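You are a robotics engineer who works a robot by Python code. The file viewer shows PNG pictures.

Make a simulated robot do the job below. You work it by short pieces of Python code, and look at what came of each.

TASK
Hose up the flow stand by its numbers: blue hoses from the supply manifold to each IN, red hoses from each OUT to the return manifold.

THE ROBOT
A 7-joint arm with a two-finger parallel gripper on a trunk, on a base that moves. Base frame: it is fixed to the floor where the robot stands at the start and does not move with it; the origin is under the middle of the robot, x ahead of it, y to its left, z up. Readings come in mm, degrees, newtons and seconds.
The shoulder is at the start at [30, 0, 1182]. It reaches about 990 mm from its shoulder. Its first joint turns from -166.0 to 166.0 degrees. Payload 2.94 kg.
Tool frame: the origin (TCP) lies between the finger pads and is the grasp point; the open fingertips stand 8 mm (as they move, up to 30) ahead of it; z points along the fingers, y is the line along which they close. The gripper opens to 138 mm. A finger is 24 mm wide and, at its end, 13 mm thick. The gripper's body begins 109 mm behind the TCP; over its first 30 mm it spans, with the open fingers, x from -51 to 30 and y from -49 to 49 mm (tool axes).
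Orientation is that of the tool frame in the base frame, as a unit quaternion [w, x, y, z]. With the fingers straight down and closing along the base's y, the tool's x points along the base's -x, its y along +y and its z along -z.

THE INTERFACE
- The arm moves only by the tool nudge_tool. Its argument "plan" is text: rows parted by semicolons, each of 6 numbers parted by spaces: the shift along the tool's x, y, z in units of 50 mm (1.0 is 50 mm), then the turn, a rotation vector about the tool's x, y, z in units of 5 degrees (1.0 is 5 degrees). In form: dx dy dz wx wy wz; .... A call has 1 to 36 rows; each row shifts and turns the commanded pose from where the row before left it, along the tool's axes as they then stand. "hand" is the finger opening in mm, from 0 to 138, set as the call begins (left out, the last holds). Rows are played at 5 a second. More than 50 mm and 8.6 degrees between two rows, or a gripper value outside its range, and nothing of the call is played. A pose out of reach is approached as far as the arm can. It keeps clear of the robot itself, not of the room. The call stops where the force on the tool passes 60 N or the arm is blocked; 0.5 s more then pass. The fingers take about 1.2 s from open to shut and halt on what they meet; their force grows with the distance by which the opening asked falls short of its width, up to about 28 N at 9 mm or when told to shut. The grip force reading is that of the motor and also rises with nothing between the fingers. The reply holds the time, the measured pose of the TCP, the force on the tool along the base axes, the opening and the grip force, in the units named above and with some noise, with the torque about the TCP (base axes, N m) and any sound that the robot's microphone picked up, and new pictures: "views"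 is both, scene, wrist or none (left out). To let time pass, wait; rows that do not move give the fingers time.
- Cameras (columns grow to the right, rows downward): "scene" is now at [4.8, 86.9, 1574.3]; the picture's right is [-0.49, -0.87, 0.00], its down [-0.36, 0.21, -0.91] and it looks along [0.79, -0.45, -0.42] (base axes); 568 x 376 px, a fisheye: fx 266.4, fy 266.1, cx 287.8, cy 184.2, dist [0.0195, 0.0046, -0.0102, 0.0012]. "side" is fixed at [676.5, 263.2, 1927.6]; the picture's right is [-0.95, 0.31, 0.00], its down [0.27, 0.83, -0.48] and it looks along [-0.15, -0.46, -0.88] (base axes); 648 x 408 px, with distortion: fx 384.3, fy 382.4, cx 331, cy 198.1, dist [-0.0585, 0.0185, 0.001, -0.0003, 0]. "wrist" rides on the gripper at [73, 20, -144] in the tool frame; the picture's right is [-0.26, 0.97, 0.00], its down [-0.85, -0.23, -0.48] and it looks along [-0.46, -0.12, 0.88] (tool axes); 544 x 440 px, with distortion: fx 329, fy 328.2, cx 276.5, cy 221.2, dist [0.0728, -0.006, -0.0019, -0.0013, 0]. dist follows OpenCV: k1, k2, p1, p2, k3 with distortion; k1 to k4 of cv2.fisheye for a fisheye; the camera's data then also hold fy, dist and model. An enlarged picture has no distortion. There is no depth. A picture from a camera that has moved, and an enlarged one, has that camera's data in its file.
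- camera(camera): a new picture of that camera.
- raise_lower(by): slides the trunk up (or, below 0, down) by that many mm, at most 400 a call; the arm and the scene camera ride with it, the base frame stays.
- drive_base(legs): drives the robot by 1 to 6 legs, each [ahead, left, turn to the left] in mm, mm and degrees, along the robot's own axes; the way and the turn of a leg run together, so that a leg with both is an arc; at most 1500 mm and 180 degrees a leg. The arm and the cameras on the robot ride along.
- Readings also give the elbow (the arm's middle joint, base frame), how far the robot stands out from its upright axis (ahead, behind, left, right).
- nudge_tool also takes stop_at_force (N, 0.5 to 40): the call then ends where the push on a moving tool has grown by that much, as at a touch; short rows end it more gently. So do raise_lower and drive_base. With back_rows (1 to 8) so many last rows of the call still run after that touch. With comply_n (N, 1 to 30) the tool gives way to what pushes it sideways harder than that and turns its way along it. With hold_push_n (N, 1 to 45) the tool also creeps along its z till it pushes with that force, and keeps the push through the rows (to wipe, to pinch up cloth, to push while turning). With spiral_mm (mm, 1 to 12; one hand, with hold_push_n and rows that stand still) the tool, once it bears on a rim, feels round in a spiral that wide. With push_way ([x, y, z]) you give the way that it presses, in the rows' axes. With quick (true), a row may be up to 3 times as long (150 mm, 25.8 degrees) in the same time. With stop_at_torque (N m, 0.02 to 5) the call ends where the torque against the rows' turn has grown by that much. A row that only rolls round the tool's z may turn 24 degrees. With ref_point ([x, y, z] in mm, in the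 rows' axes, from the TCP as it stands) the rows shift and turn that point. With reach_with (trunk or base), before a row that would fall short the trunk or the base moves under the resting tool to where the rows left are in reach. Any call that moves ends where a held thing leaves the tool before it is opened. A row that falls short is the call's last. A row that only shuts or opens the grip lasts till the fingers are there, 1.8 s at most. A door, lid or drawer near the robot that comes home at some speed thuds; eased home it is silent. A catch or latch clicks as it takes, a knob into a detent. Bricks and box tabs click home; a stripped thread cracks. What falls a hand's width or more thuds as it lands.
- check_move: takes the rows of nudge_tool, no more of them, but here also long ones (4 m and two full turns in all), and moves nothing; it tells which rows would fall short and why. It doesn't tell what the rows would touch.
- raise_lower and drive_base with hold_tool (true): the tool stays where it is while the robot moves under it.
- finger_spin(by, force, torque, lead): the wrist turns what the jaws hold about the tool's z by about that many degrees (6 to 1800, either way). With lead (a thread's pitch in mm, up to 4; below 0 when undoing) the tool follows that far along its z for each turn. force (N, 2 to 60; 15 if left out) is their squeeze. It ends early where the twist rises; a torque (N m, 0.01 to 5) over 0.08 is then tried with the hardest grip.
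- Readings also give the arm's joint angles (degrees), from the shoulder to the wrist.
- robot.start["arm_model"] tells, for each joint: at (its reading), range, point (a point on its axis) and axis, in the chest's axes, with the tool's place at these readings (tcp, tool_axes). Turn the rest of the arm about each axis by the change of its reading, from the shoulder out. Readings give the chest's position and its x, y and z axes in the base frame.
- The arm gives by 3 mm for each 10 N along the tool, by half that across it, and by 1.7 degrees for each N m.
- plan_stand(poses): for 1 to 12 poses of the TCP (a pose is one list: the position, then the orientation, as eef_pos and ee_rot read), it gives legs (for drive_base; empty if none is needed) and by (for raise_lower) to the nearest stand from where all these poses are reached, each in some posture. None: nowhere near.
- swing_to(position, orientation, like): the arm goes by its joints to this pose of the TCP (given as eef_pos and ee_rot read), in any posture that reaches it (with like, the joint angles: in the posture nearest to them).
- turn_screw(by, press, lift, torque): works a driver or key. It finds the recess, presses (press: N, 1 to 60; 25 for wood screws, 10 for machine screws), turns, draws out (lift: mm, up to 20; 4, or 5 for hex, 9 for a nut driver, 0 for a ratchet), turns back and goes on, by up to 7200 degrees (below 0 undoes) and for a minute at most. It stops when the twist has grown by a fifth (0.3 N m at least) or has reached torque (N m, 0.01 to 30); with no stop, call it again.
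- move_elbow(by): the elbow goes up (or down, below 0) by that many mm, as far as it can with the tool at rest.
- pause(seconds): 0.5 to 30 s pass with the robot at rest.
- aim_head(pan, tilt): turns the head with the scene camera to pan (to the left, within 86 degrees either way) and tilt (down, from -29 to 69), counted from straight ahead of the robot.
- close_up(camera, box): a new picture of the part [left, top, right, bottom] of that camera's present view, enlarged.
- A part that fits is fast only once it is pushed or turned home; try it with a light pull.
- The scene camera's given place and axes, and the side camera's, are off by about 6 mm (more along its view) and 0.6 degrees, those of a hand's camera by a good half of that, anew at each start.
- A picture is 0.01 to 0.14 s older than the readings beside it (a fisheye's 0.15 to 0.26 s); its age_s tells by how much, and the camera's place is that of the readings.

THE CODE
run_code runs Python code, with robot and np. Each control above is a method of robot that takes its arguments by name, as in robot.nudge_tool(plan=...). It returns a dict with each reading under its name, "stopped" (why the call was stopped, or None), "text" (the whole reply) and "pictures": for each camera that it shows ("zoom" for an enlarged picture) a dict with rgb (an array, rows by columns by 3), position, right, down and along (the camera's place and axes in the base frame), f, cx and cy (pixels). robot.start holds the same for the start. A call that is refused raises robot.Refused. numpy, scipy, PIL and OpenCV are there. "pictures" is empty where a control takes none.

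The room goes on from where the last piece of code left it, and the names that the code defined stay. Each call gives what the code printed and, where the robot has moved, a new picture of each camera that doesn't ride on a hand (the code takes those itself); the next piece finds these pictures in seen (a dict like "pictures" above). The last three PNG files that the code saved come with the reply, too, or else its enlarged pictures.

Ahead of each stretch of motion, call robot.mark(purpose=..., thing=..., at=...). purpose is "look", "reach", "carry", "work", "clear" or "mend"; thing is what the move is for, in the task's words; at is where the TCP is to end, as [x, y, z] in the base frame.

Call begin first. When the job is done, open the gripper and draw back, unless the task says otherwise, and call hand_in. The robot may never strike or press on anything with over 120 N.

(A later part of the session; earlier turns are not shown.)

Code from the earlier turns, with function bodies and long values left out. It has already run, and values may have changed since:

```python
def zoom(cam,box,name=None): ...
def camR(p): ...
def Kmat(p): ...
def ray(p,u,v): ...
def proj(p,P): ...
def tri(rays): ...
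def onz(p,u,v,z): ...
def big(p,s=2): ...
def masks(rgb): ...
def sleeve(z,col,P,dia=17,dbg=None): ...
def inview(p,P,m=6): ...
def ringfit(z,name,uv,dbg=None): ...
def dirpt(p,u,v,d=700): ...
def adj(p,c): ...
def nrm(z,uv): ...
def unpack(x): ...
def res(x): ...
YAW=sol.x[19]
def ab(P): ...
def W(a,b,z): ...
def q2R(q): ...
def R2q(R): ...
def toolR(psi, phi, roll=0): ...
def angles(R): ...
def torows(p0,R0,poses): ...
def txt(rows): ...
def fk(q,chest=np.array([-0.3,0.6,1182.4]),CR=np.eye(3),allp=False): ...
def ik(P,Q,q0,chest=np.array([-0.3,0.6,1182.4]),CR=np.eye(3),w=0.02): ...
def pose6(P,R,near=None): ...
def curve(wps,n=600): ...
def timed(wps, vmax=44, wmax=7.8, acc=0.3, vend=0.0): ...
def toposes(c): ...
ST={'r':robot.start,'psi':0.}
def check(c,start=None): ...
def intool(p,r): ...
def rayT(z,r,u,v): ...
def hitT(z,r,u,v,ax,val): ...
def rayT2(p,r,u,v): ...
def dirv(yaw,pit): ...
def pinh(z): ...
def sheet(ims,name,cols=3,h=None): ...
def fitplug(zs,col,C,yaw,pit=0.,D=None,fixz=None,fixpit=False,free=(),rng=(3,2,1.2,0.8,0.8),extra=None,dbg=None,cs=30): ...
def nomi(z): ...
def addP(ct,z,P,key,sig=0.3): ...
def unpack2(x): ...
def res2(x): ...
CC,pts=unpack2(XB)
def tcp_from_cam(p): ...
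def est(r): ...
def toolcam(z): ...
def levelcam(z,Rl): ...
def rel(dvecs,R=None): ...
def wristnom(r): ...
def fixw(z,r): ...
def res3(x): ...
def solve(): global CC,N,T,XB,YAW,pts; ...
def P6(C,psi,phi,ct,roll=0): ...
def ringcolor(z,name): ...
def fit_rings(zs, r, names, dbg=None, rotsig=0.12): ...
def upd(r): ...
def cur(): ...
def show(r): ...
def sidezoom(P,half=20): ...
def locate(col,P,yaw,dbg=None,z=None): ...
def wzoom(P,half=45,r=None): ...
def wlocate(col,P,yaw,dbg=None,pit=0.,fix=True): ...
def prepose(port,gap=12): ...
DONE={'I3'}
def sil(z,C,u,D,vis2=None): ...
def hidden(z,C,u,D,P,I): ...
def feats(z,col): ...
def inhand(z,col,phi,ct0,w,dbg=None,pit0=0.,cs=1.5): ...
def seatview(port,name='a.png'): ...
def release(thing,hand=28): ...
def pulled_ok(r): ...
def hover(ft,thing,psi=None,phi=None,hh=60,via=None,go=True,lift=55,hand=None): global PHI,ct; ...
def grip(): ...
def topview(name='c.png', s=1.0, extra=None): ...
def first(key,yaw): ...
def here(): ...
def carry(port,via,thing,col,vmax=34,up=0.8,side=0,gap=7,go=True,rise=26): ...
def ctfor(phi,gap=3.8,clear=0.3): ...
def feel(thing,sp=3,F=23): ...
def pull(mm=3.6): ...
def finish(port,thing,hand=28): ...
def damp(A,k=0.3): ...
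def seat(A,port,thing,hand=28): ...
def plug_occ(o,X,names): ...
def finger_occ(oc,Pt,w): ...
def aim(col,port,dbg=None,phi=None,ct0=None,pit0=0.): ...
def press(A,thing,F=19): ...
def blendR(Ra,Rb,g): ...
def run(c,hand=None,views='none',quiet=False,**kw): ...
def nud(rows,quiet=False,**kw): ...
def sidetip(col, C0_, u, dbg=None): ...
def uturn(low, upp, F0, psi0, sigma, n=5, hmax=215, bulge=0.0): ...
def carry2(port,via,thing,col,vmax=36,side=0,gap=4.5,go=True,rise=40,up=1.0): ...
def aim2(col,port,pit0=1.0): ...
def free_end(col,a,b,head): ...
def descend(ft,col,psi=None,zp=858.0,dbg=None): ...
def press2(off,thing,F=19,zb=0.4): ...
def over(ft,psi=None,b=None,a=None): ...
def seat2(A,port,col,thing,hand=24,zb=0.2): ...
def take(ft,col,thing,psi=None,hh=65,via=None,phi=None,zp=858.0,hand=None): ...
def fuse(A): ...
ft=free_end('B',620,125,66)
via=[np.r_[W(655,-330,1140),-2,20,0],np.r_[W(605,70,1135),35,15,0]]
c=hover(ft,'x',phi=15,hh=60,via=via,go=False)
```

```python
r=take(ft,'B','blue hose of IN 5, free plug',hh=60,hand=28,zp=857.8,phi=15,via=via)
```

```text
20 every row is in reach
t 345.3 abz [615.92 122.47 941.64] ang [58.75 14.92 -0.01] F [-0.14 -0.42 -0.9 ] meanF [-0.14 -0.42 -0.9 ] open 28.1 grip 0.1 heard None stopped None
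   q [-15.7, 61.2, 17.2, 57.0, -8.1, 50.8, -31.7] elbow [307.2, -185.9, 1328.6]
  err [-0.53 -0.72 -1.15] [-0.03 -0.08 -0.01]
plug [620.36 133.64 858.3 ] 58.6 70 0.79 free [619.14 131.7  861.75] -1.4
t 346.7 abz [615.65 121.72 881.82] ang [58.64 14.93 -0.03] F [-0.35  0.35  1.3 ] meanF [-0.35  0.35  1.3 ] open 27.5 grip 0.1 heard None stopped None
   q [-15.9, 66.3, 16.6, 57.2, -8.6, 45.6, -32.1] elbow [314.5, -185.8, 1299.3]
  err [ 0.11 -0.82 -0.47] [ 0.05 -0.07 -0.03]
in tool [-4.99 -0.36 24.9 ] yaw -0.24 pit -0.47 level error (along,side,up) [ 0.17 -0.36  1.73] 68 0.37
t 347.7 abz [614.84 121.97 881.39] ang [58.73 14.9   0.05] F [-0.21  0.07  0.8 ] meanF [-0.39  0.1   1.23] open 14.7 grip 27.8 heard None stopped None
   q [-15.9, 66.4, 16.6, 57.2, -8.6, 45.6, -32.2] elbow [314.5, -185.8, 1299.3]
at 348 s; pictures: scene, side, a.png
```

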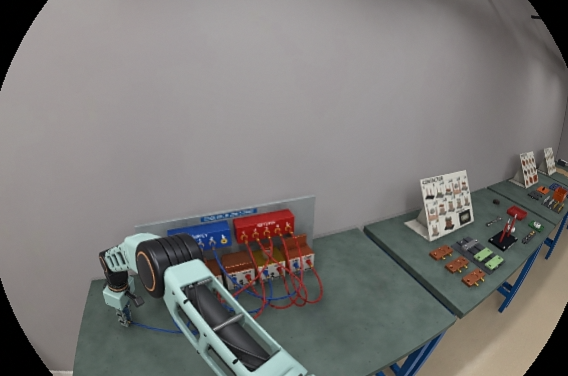

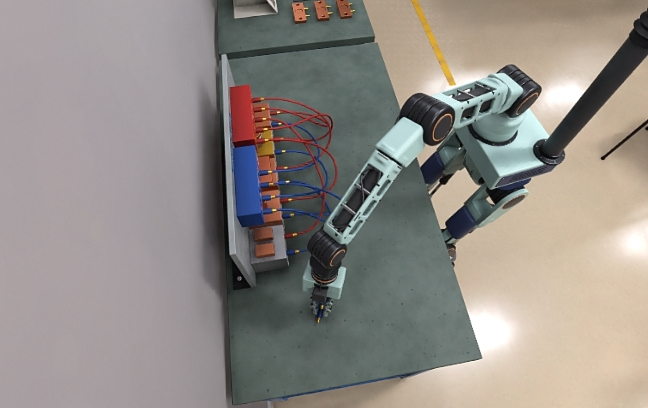

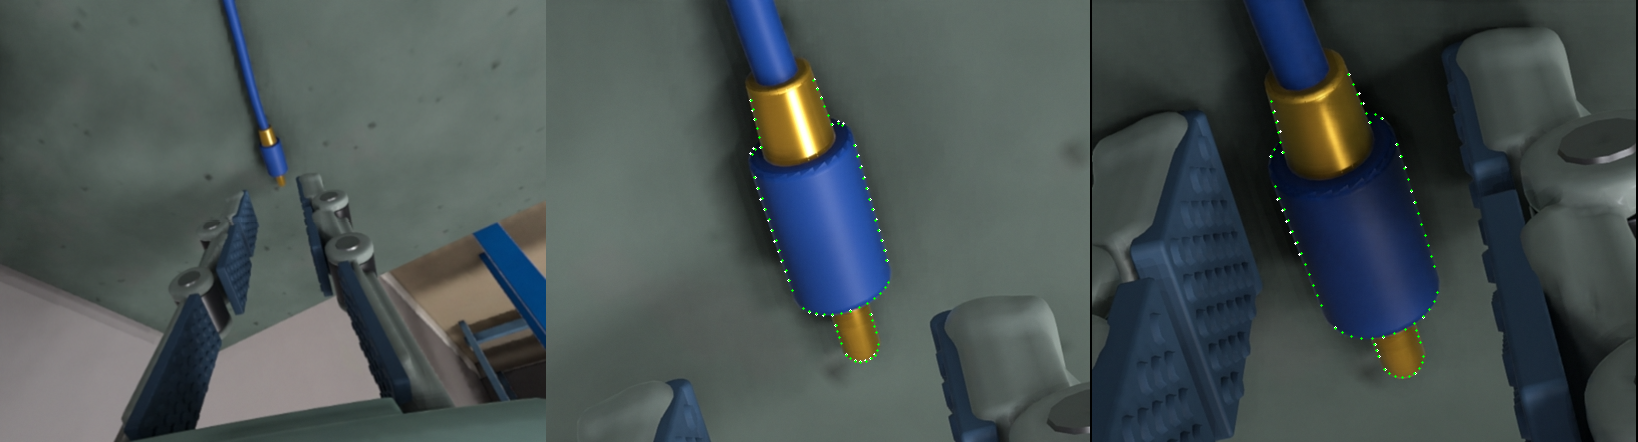

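```python
h=ab(here()); ps=cur()[3]
via=[(h[0]-18,h[1],895,ps+3),(520,125,905,78),(410,70,915,95),(320,-30,940,106),(290,-150,1000,98),(340,-235,1090,70),(435,-262,1138,42),(525,-267,1138,20),(600,-267,1112,4)]
c=carry2('S5',via,'blue hose of IN 5 to SUPPLY 5','B',side=1,up=1.5,rise=42,vmax=42,go=False)
src=np.array([654,-276,898])
for x in c:
    C=x[:3]+toolR(x[3],x[4])@ST['it']; u=np.array([np.cos(np.radians(x[3])),np.sin(np.radians(x[3])),0])
    print(np.round(ab(C),0),np.round(x[3:],1), round(np.linalg.norm(ab(C-u*23)-src)))
```

```text
32 every row is in reach
[618. 132. 863.] [59.1 14.9  0. ] 391
[610. 132. 874.] [60.4 14.9  0. ] 391
[594. 131. 889.] [63.4 15.   0. ] 391
[565. 128. 900.] [69. 15.  0.] 393
[527. 122. 905.] [76.2 15.   0. ] 396
[488. 107. 909.] [83. 15.  0.] 397
[450.  89. 912.] [88.8 15.   0. ] 397
[415.  66. 917.] [93.9 15.   0. ] 396
[384.  39. 924.] [98.1 15.   0. ] 395
[356.   9. 931.] [101.6  15.    0. ] 393
[333. -24. 942.] [103.4  15.    0. ] 391
[316. -58. 956.] [103.5  15.    0. ] 388
[305. -94. 972.] [101.8  15.    0. ] 385
[ 300. -129.  993.] [98.2 15.   0. ] 381
[ 303. -162. 1017.] [92.4 15.   0. ] 378
[ 314. -190. 1043.] [85. 15.  0.] 374
[ 329. -211. 1066.] [77.3 15.   0. ] 370
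[ 347. -229. 1086.] [69.7 15.   0. ] 365
[ 368. -242. 1103.] [62.1 15.   0. ] 359
[ 393. -250. 1117.] [54.4 15.   0. ] 349
[ 420. -257. 1128.] [46.8 15.   0. ] 338
[ 448. -262. 1136.] [39.2 15.   0. ] 325
[ 478. -265. 1139.] [31.6 15.   0. ] 309
[ 509. -266. 1137.] [23.9 15.   0. ] 290
[ 542. -267. 1132.] [16.3 15.   0. ] 269
[ 578. -267. 1120.] [ 8.7 15.   0. ] 243
[ 617. -268. 1105.] [ 1.8 15.   0. ] 216
[ 651. -268. 1086.] [-3.1 15.   0. ] 190
[ 667. -268. 1061.] [-6.4 15.   0. ] 163
[ 681. -268. 1045.] [-7.9 15.   0. ] 147
[ 694. -268. 1045.] [-7.9 15.   0. ] 148
[ 699. -268. 1045.] [-7.9 15.   0. ] 149
at 348 s; pictures: scene, side
```

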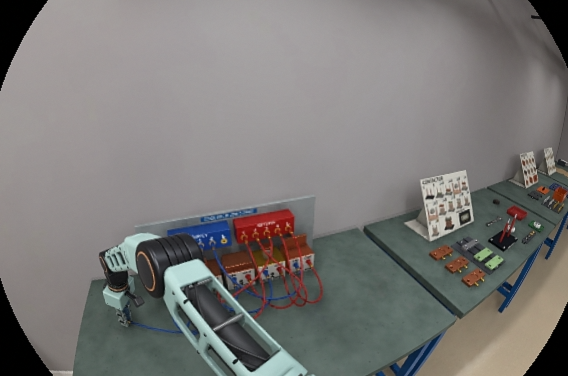

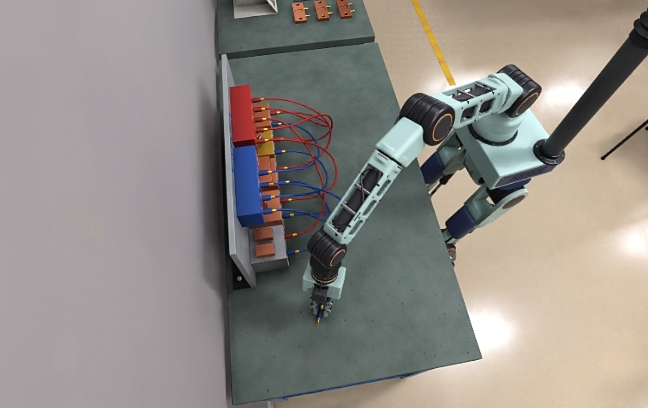

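```python
A=carry2('S5',via,'blue hose of IN 5 to SUPPLY 5','B',side=1,up=1.5,rise=42,vmax=42)
```

```text
32 every row is in reach
t 354.5 abz [ 686.75 -268.25 1067.26] ang [-8.06 15.03 -0.11] F [-0.59  0.62  0.  ] meanF [-0.59  0.62  0.  ] open 14.7 grip 27.6 heard None stopped None
   q [25.6, 42.7, 32.5, 75.2, -28.4, 54.2, 18.9] elbow [238.3, -386.7, 1426.2]
  err [-0.54 -0.86 -0.2 ] [-0.11  0.03 -0.11]
rings [-1.49  1.08 -0.48 -0.04 -0.1  -0.02] {'S5': 21, 'S4': 17, 'S3': 41, 'T2': 40, 'S2': 42, 'T3': 41} 0.112
in hand [-6.21 -0.1  26.76] pit 0.58 46 0.57 | tip-port [-5.35 -0.07  0.67] axis deg (b,z) [0.46 0.72]
side - wrist [ 1.01  0.45 -0.  ] 38 0.81
at 358 s; pictures: scene, side, b.png
```

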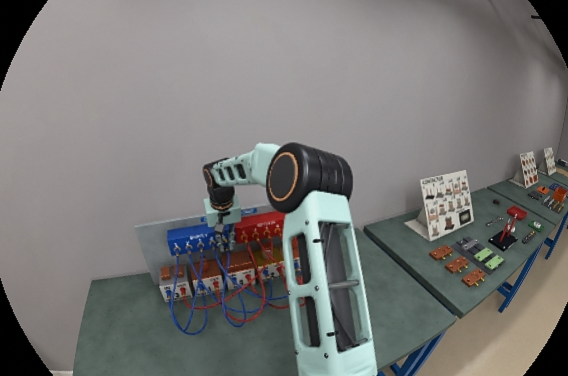

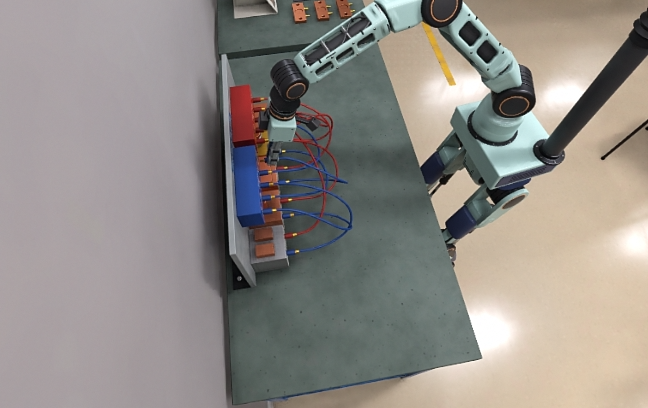

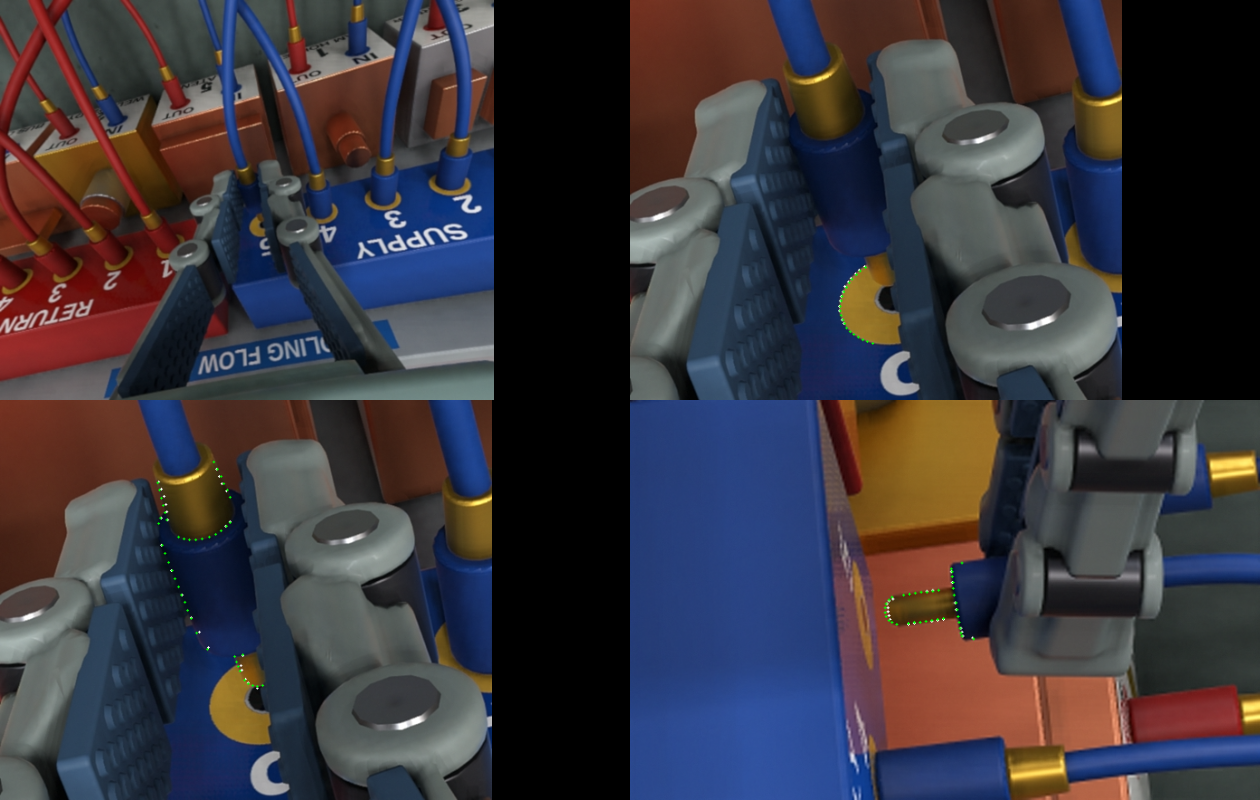

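```python
ok=seat2(A,'S5','B','blue hose of IN 5 into SUPPLY 5',hand=23,zb=0.4); print(ok, DONE)
```

```text
fused offset [-4.84 -0.06  0.05]
t 360.6 abz [ 704.51 -267.23 1067.98] ang [-8.09 14.17 -0.34] F [-5.46 -1.37  1.4 ] meanF [-5.46 -1.37  1.4 ] open 14.7 grip 27.7 heard snap stopped stopped in row 12: the force on the tool changed by as much as was asked; the commanded pose now lies on the row's line, as far along as the tool got
   q [23.3, 46.4, 31.6, 68.0, -28.4, 58.3, 17.5] elbow [255.7, -383.1, 1408.6]
went [17.77  1.02  0.73] depth 12.9 planned lateral [0.06 0.35]
t 361.5 abz [ 704.64 -267.94 1067.67] ang [-8.06 15.42  0.01] F [ 7.74  0.98 -1.4 ] meanF [ 8.02  0.22 -1.18] open 14.7 grip 28.4 heard None stopped None
   q [24.2, 45.0, 31.8, 70.7, -28.2, 55.6, 18.0] elbow [249.8, -381.8, 1415.5]
pull moved [ 0.12 -0.71 -0.32]
t 362.9 abz [ 704.13 -267.99 1067.73] ang [-8.1  15.4   0.02] F [ 0.72 -0.1  -0.4 ] meanF [-0.11  0.35  0.02] open 22.5 grip 0.0 heard None stopped None
   q [24.0, 45.3, 31.7, 70.3, -28.2, 55.8, 18.0] elbow [248.4, -381.9, 1414.5]
SEATED
seated vs pre [17.38  0.26  0.47]
True {'T5', 'S1', 'O1', 'T1', 'I1', 'S2', 'O3', 'I5', 'I3', 'O4', 'T4', 'I4', 'S3', 'S4', 'I2', 'T3', 'O2', 'S5', 'O5', 'T2'}
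at 363 s; pictures: scene, side, a.png
```

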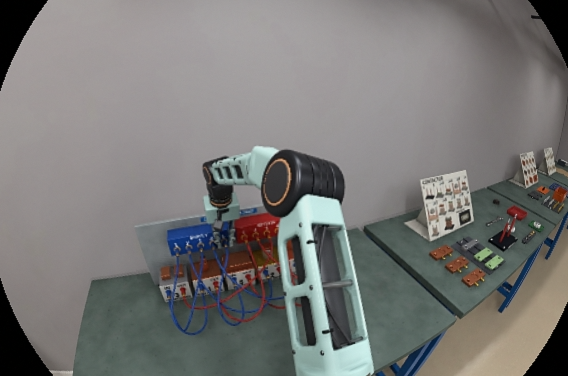

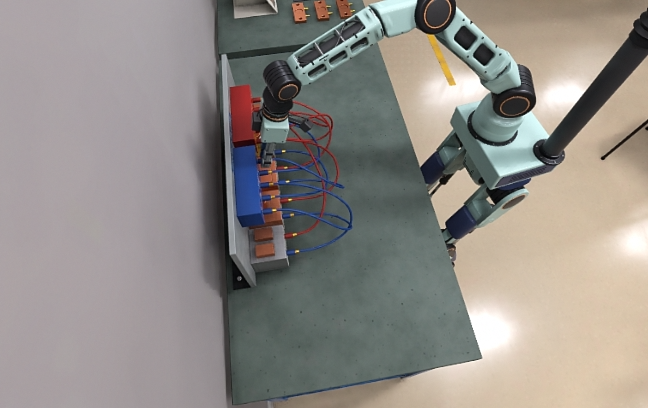

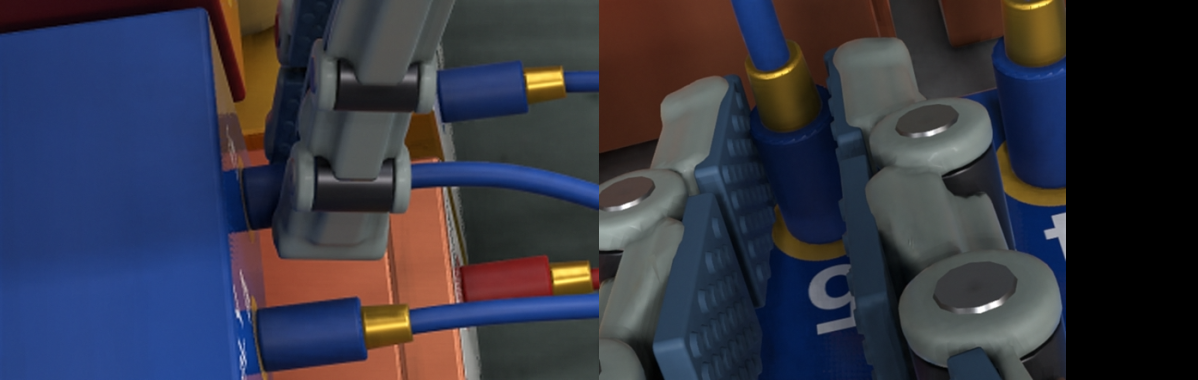

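```python
c0=cur(); up1=c0.copy(); up1[:3]+=-ST['R'][:,2]*60
end=np.r_[W(430,-560,1210),YAW-15,15,0]
c=timed([c0,up1,np.r_[W(600,-320,1180),YAW-3,15,0],end]); print(len(c),check(c))
for x in c: print(np.round(ab(x[:3]),0),np.round(x[3:],1))
k=next(i for i,x in enumerate(c) if x[2]>1112)+1
robot.mark(purpose='clear',thing='flow stand and its hoses',at=[float(x) for x in end[:3]])
r=run(c[:k],views='none')
r=run(c[k:],hand=80,views='wrist')
_=topview()
```

```text
14 every row is in reach
[ 702. -268. 1074.] [-8.1 15.4  0. ]
[ 696. -269. 1092.] [-8.2 15.4  0. ]
[ 680. -275. 1119.] [-8.5 15.3  0. ]
[ 652. -289. 1147.] [-9.3 15.2  0. ]
[ 621. -313. 1164.] [-10.5  15.1   0. ]
[ 593. -344. 1174.] [-12.1  15.1   0. ]
[ 566. -377. 1181.] [-13.8  15.    0. ]
[ 539. -411. 1188.] [-15.5  15.    0. ]
[ 513. -445. 1194.] [-17.2  15.    0. ]
[ 488. -479. 1199.] [-18.9  15.    0. ]
[ 463. -513. 1204.] [-20.6  15.    0. ]
[ 445. -539. 1207.] [-21.9  15.    0. ]
[ 434. -555. 1209.] [-22.7  15.    0. ]
[ 430. -560. 1210.] [-22.9  15.    0. ]
t 364.0 abz [ 679.41 -274.4  1118.02] ang [-8.57 15.58  0.02] F [ 0.4   0.06 -0.3 ] meanF [ 0.4   0.06 -0.3 ] open 22.5 grip 0.0 heard None stopped None
   q [26.6, 38.4, 33.0, 73.8, -25.3, 58.6, 16.9] elbow [216.2, -380.0, 1449.2]
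  err [-0.89  0.45 -1.09] [-0.1   0.23  0.  ]
t 366.5 abz [ 427.74 -561.95 1210.17] ang [-22.97  14.99   0.21] F [-0.81 -0.72 -0.6 ] meanF [-0.81 -0.72 -0.6 ] open 79.5 grip 0.2 heard None stopped None
   q [68.4, 6.8, 24.6, 99.9, 3.2, 60.0, -22.6] elbow [31.1, -352.3, 1538.8]
  err [-2.26 -1.95  0.17] [-0.02 -0.01  0.21]
at 367 s; pictures: scene, side, c.png
```

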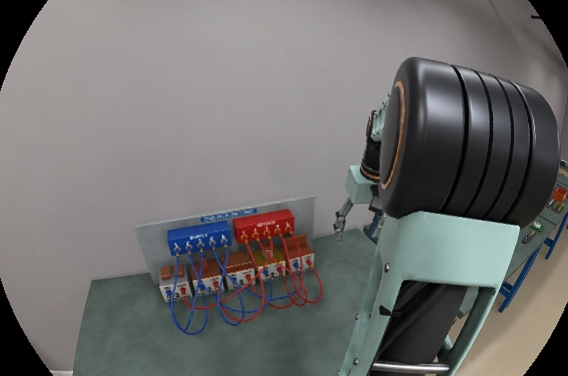

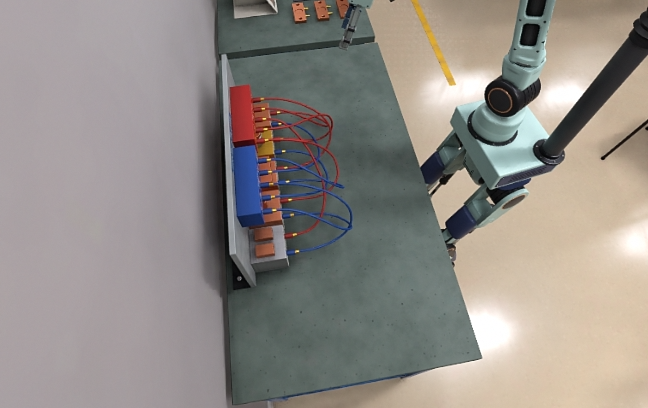

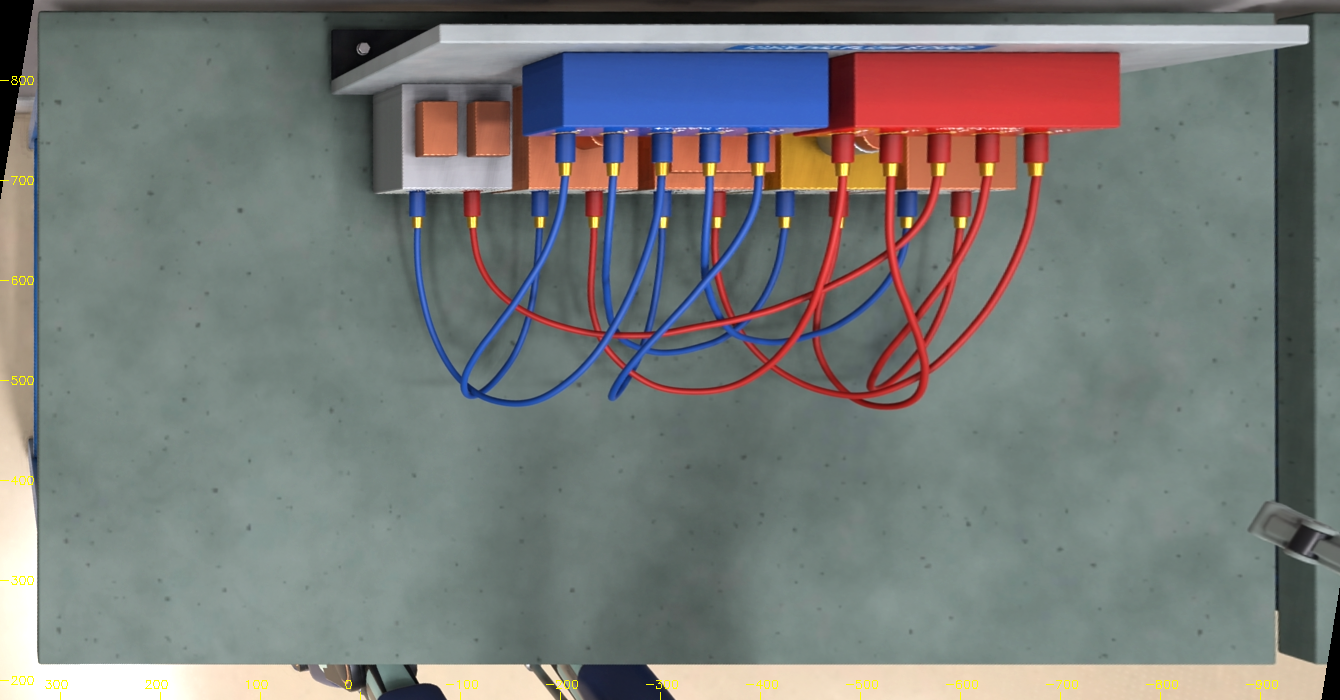

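```python
from PIL import Image
z1=robot.close_up(camera='scene',box=[150,225,250,340])['pictures']['zoom']['rgb']
z2=robot.close_up(camera='scene',box=[225,205,330,325])['pictures']['zoom']['rgb']
z3=robot.close_up(camera='scene',box=[152,250,245,312])['pictures']['zoom']['rgb']
z4=robot.close_up(camera='scene',box=[230,232,323,294])['pictures']['zoom']['rgb']
z5=robot.close_up(camera='side',box=[240,175,340,262])['pictures']['zoom']['rgb']
z6=robot.close_up(camera='side',box=[235,92,335,179])['pictures']['zoom']['rgb']
def side_by(ims,name,h=700):
    ims=[Image.fromarray(np.uint8(i)) for i in ims]; ims=[i.resize((int(i.width*h/i.height),h),Image.LANCZOS) for i in ims]
    o=Image.new('RGB',(sum(i.width for i in ims),h)); x=0
    for i in ims: o.paste(i,(x,0)); x+=i.width
    o.save(name)
side_by([z1,z2],'a.png',800); side_by([z3,z4],'b.png',520); side_by([z5,z6],'c.png',640)
```

```text
at 367 s; pictures: a.png, b.png
```

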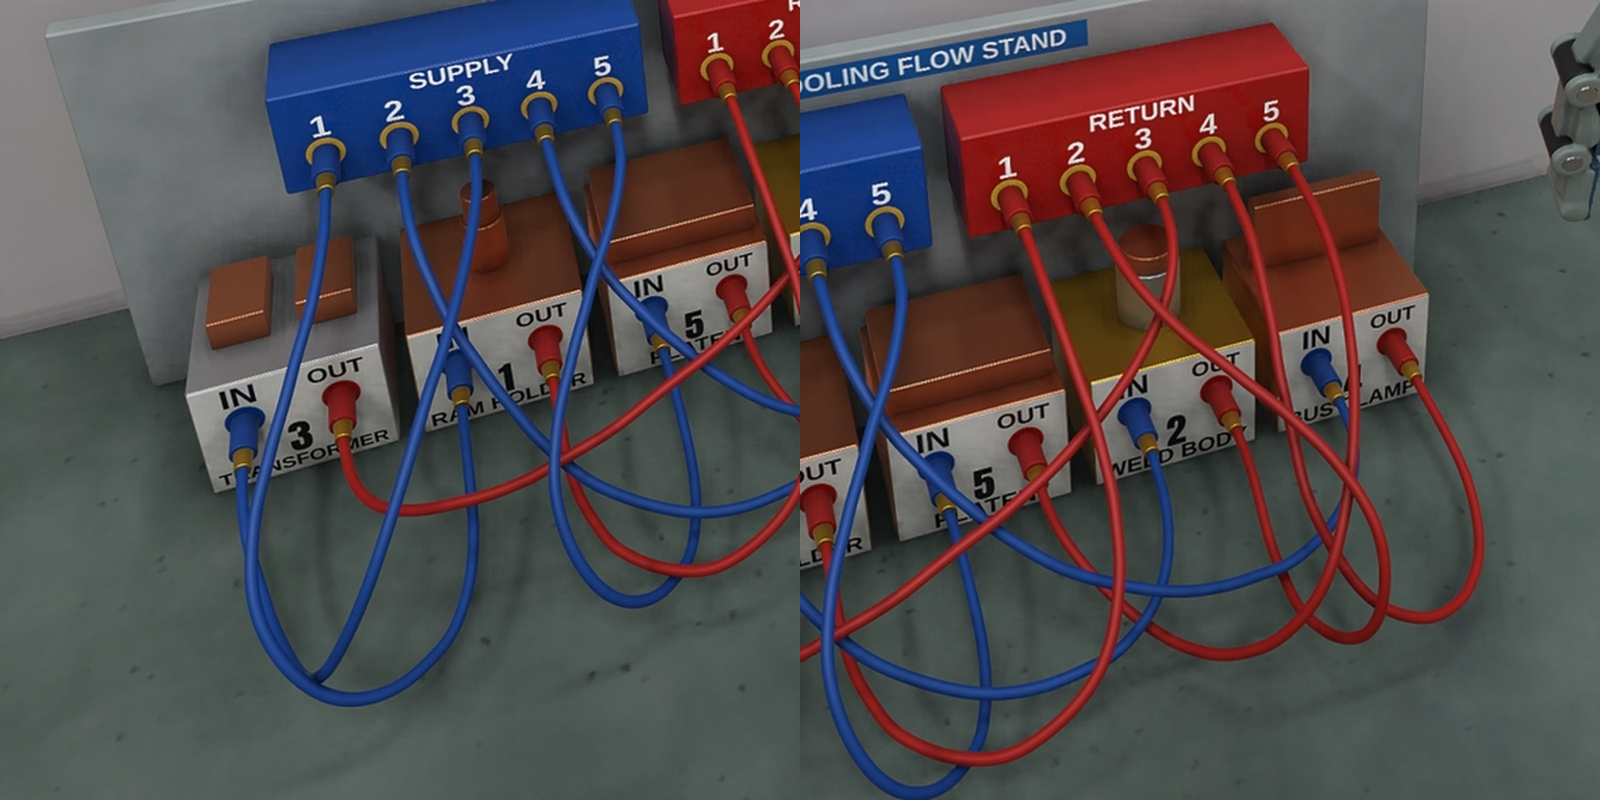

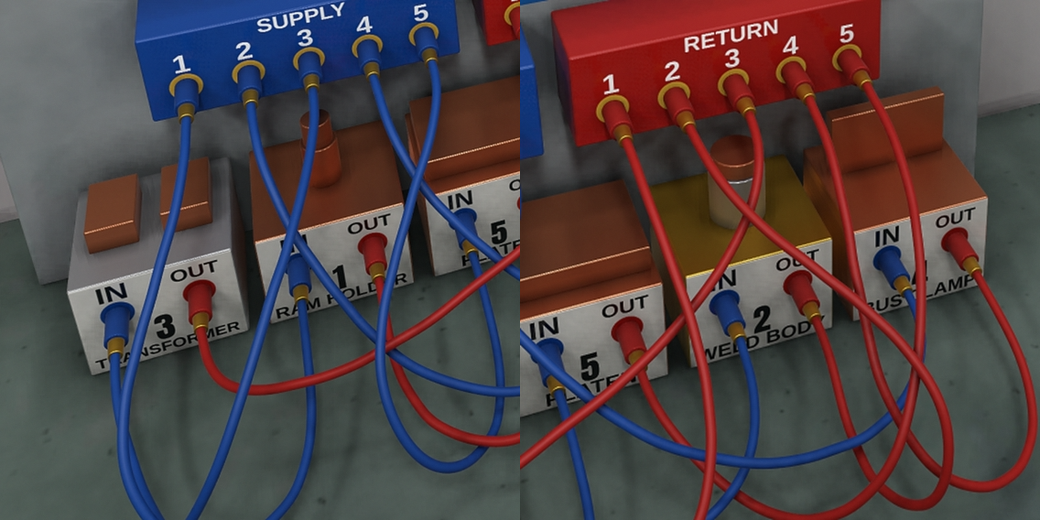

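```python
side_by([z5,z6],'d.png',660)
```

```text
at 367 s; pictures: none, as the robot has not moved
```

View d.png

```text
The path d.png is not an absolute path, it should start with `/`. Maybe you meant /d.png?
```

```python
import os; print(os.getcwd())
z5=robot.close_up(camera='side',box=[240,165,340,262])['pictures']['zoom']['rgb']
z6=robot.close_up(camera='side',box=[235,88,335,185])['pictures']['zoom']['rgb']
side_by([z5,z6],'a.png',720)
```

```text
/workdir/runs/start0
at 367 s; pictures: none, as the robot has not moved
```

View /workdir/runs/start0/a.png

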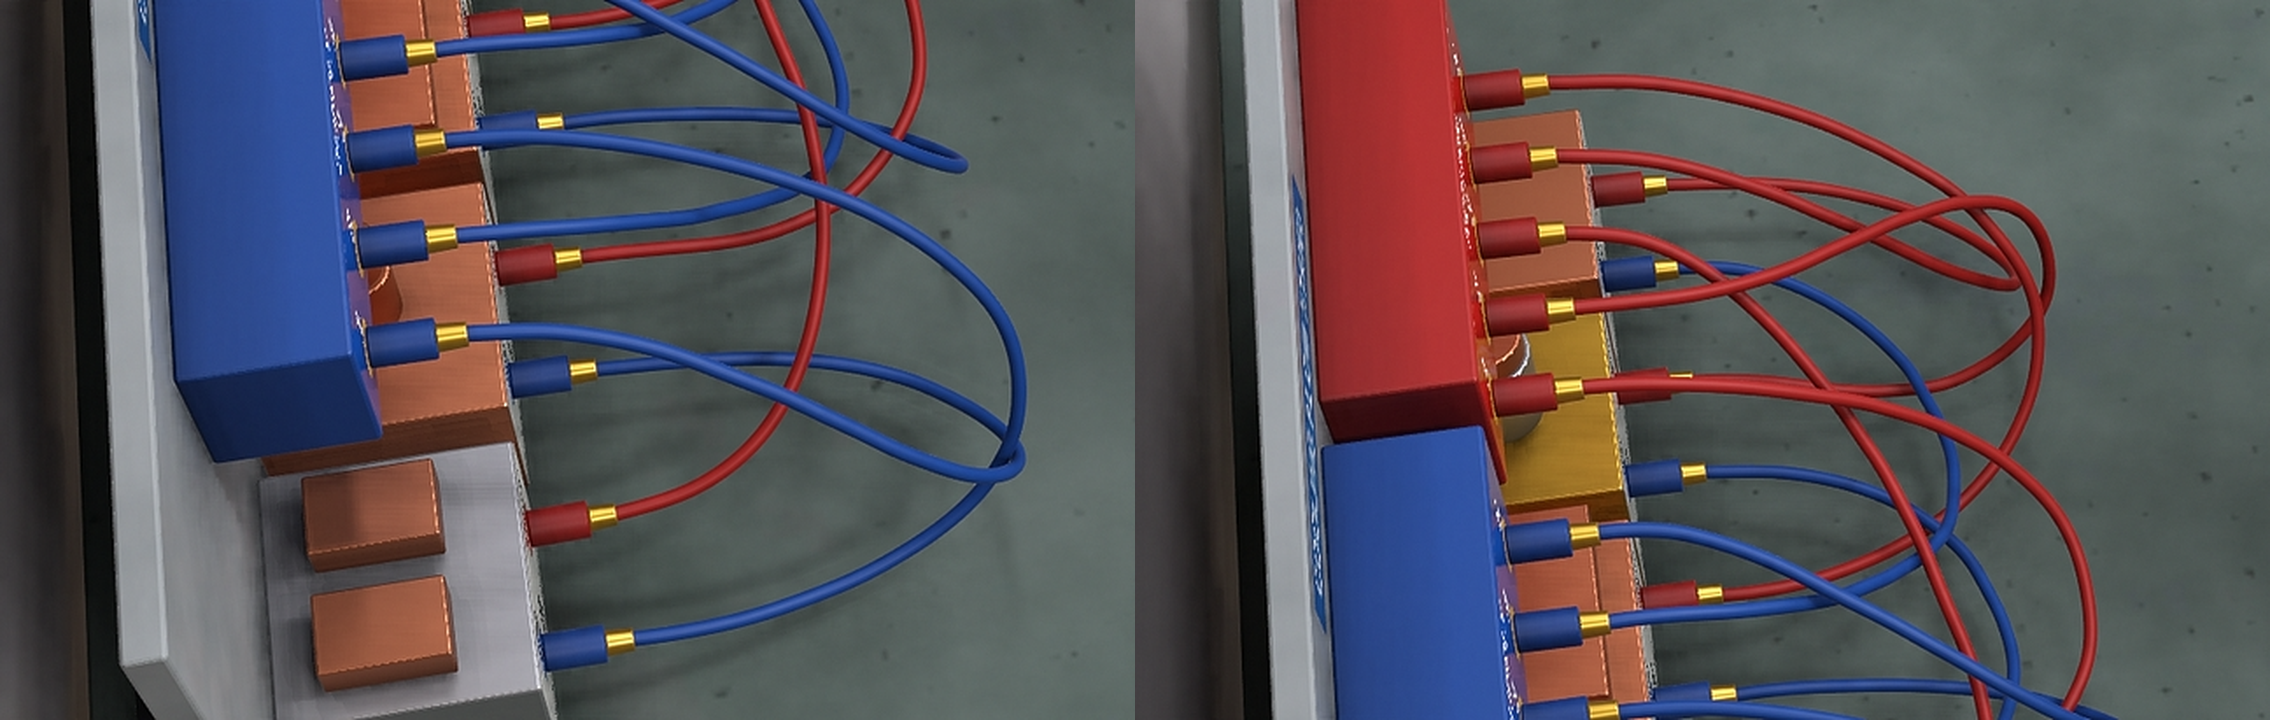

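Request:
hand_in()

```text
Handed in.
```

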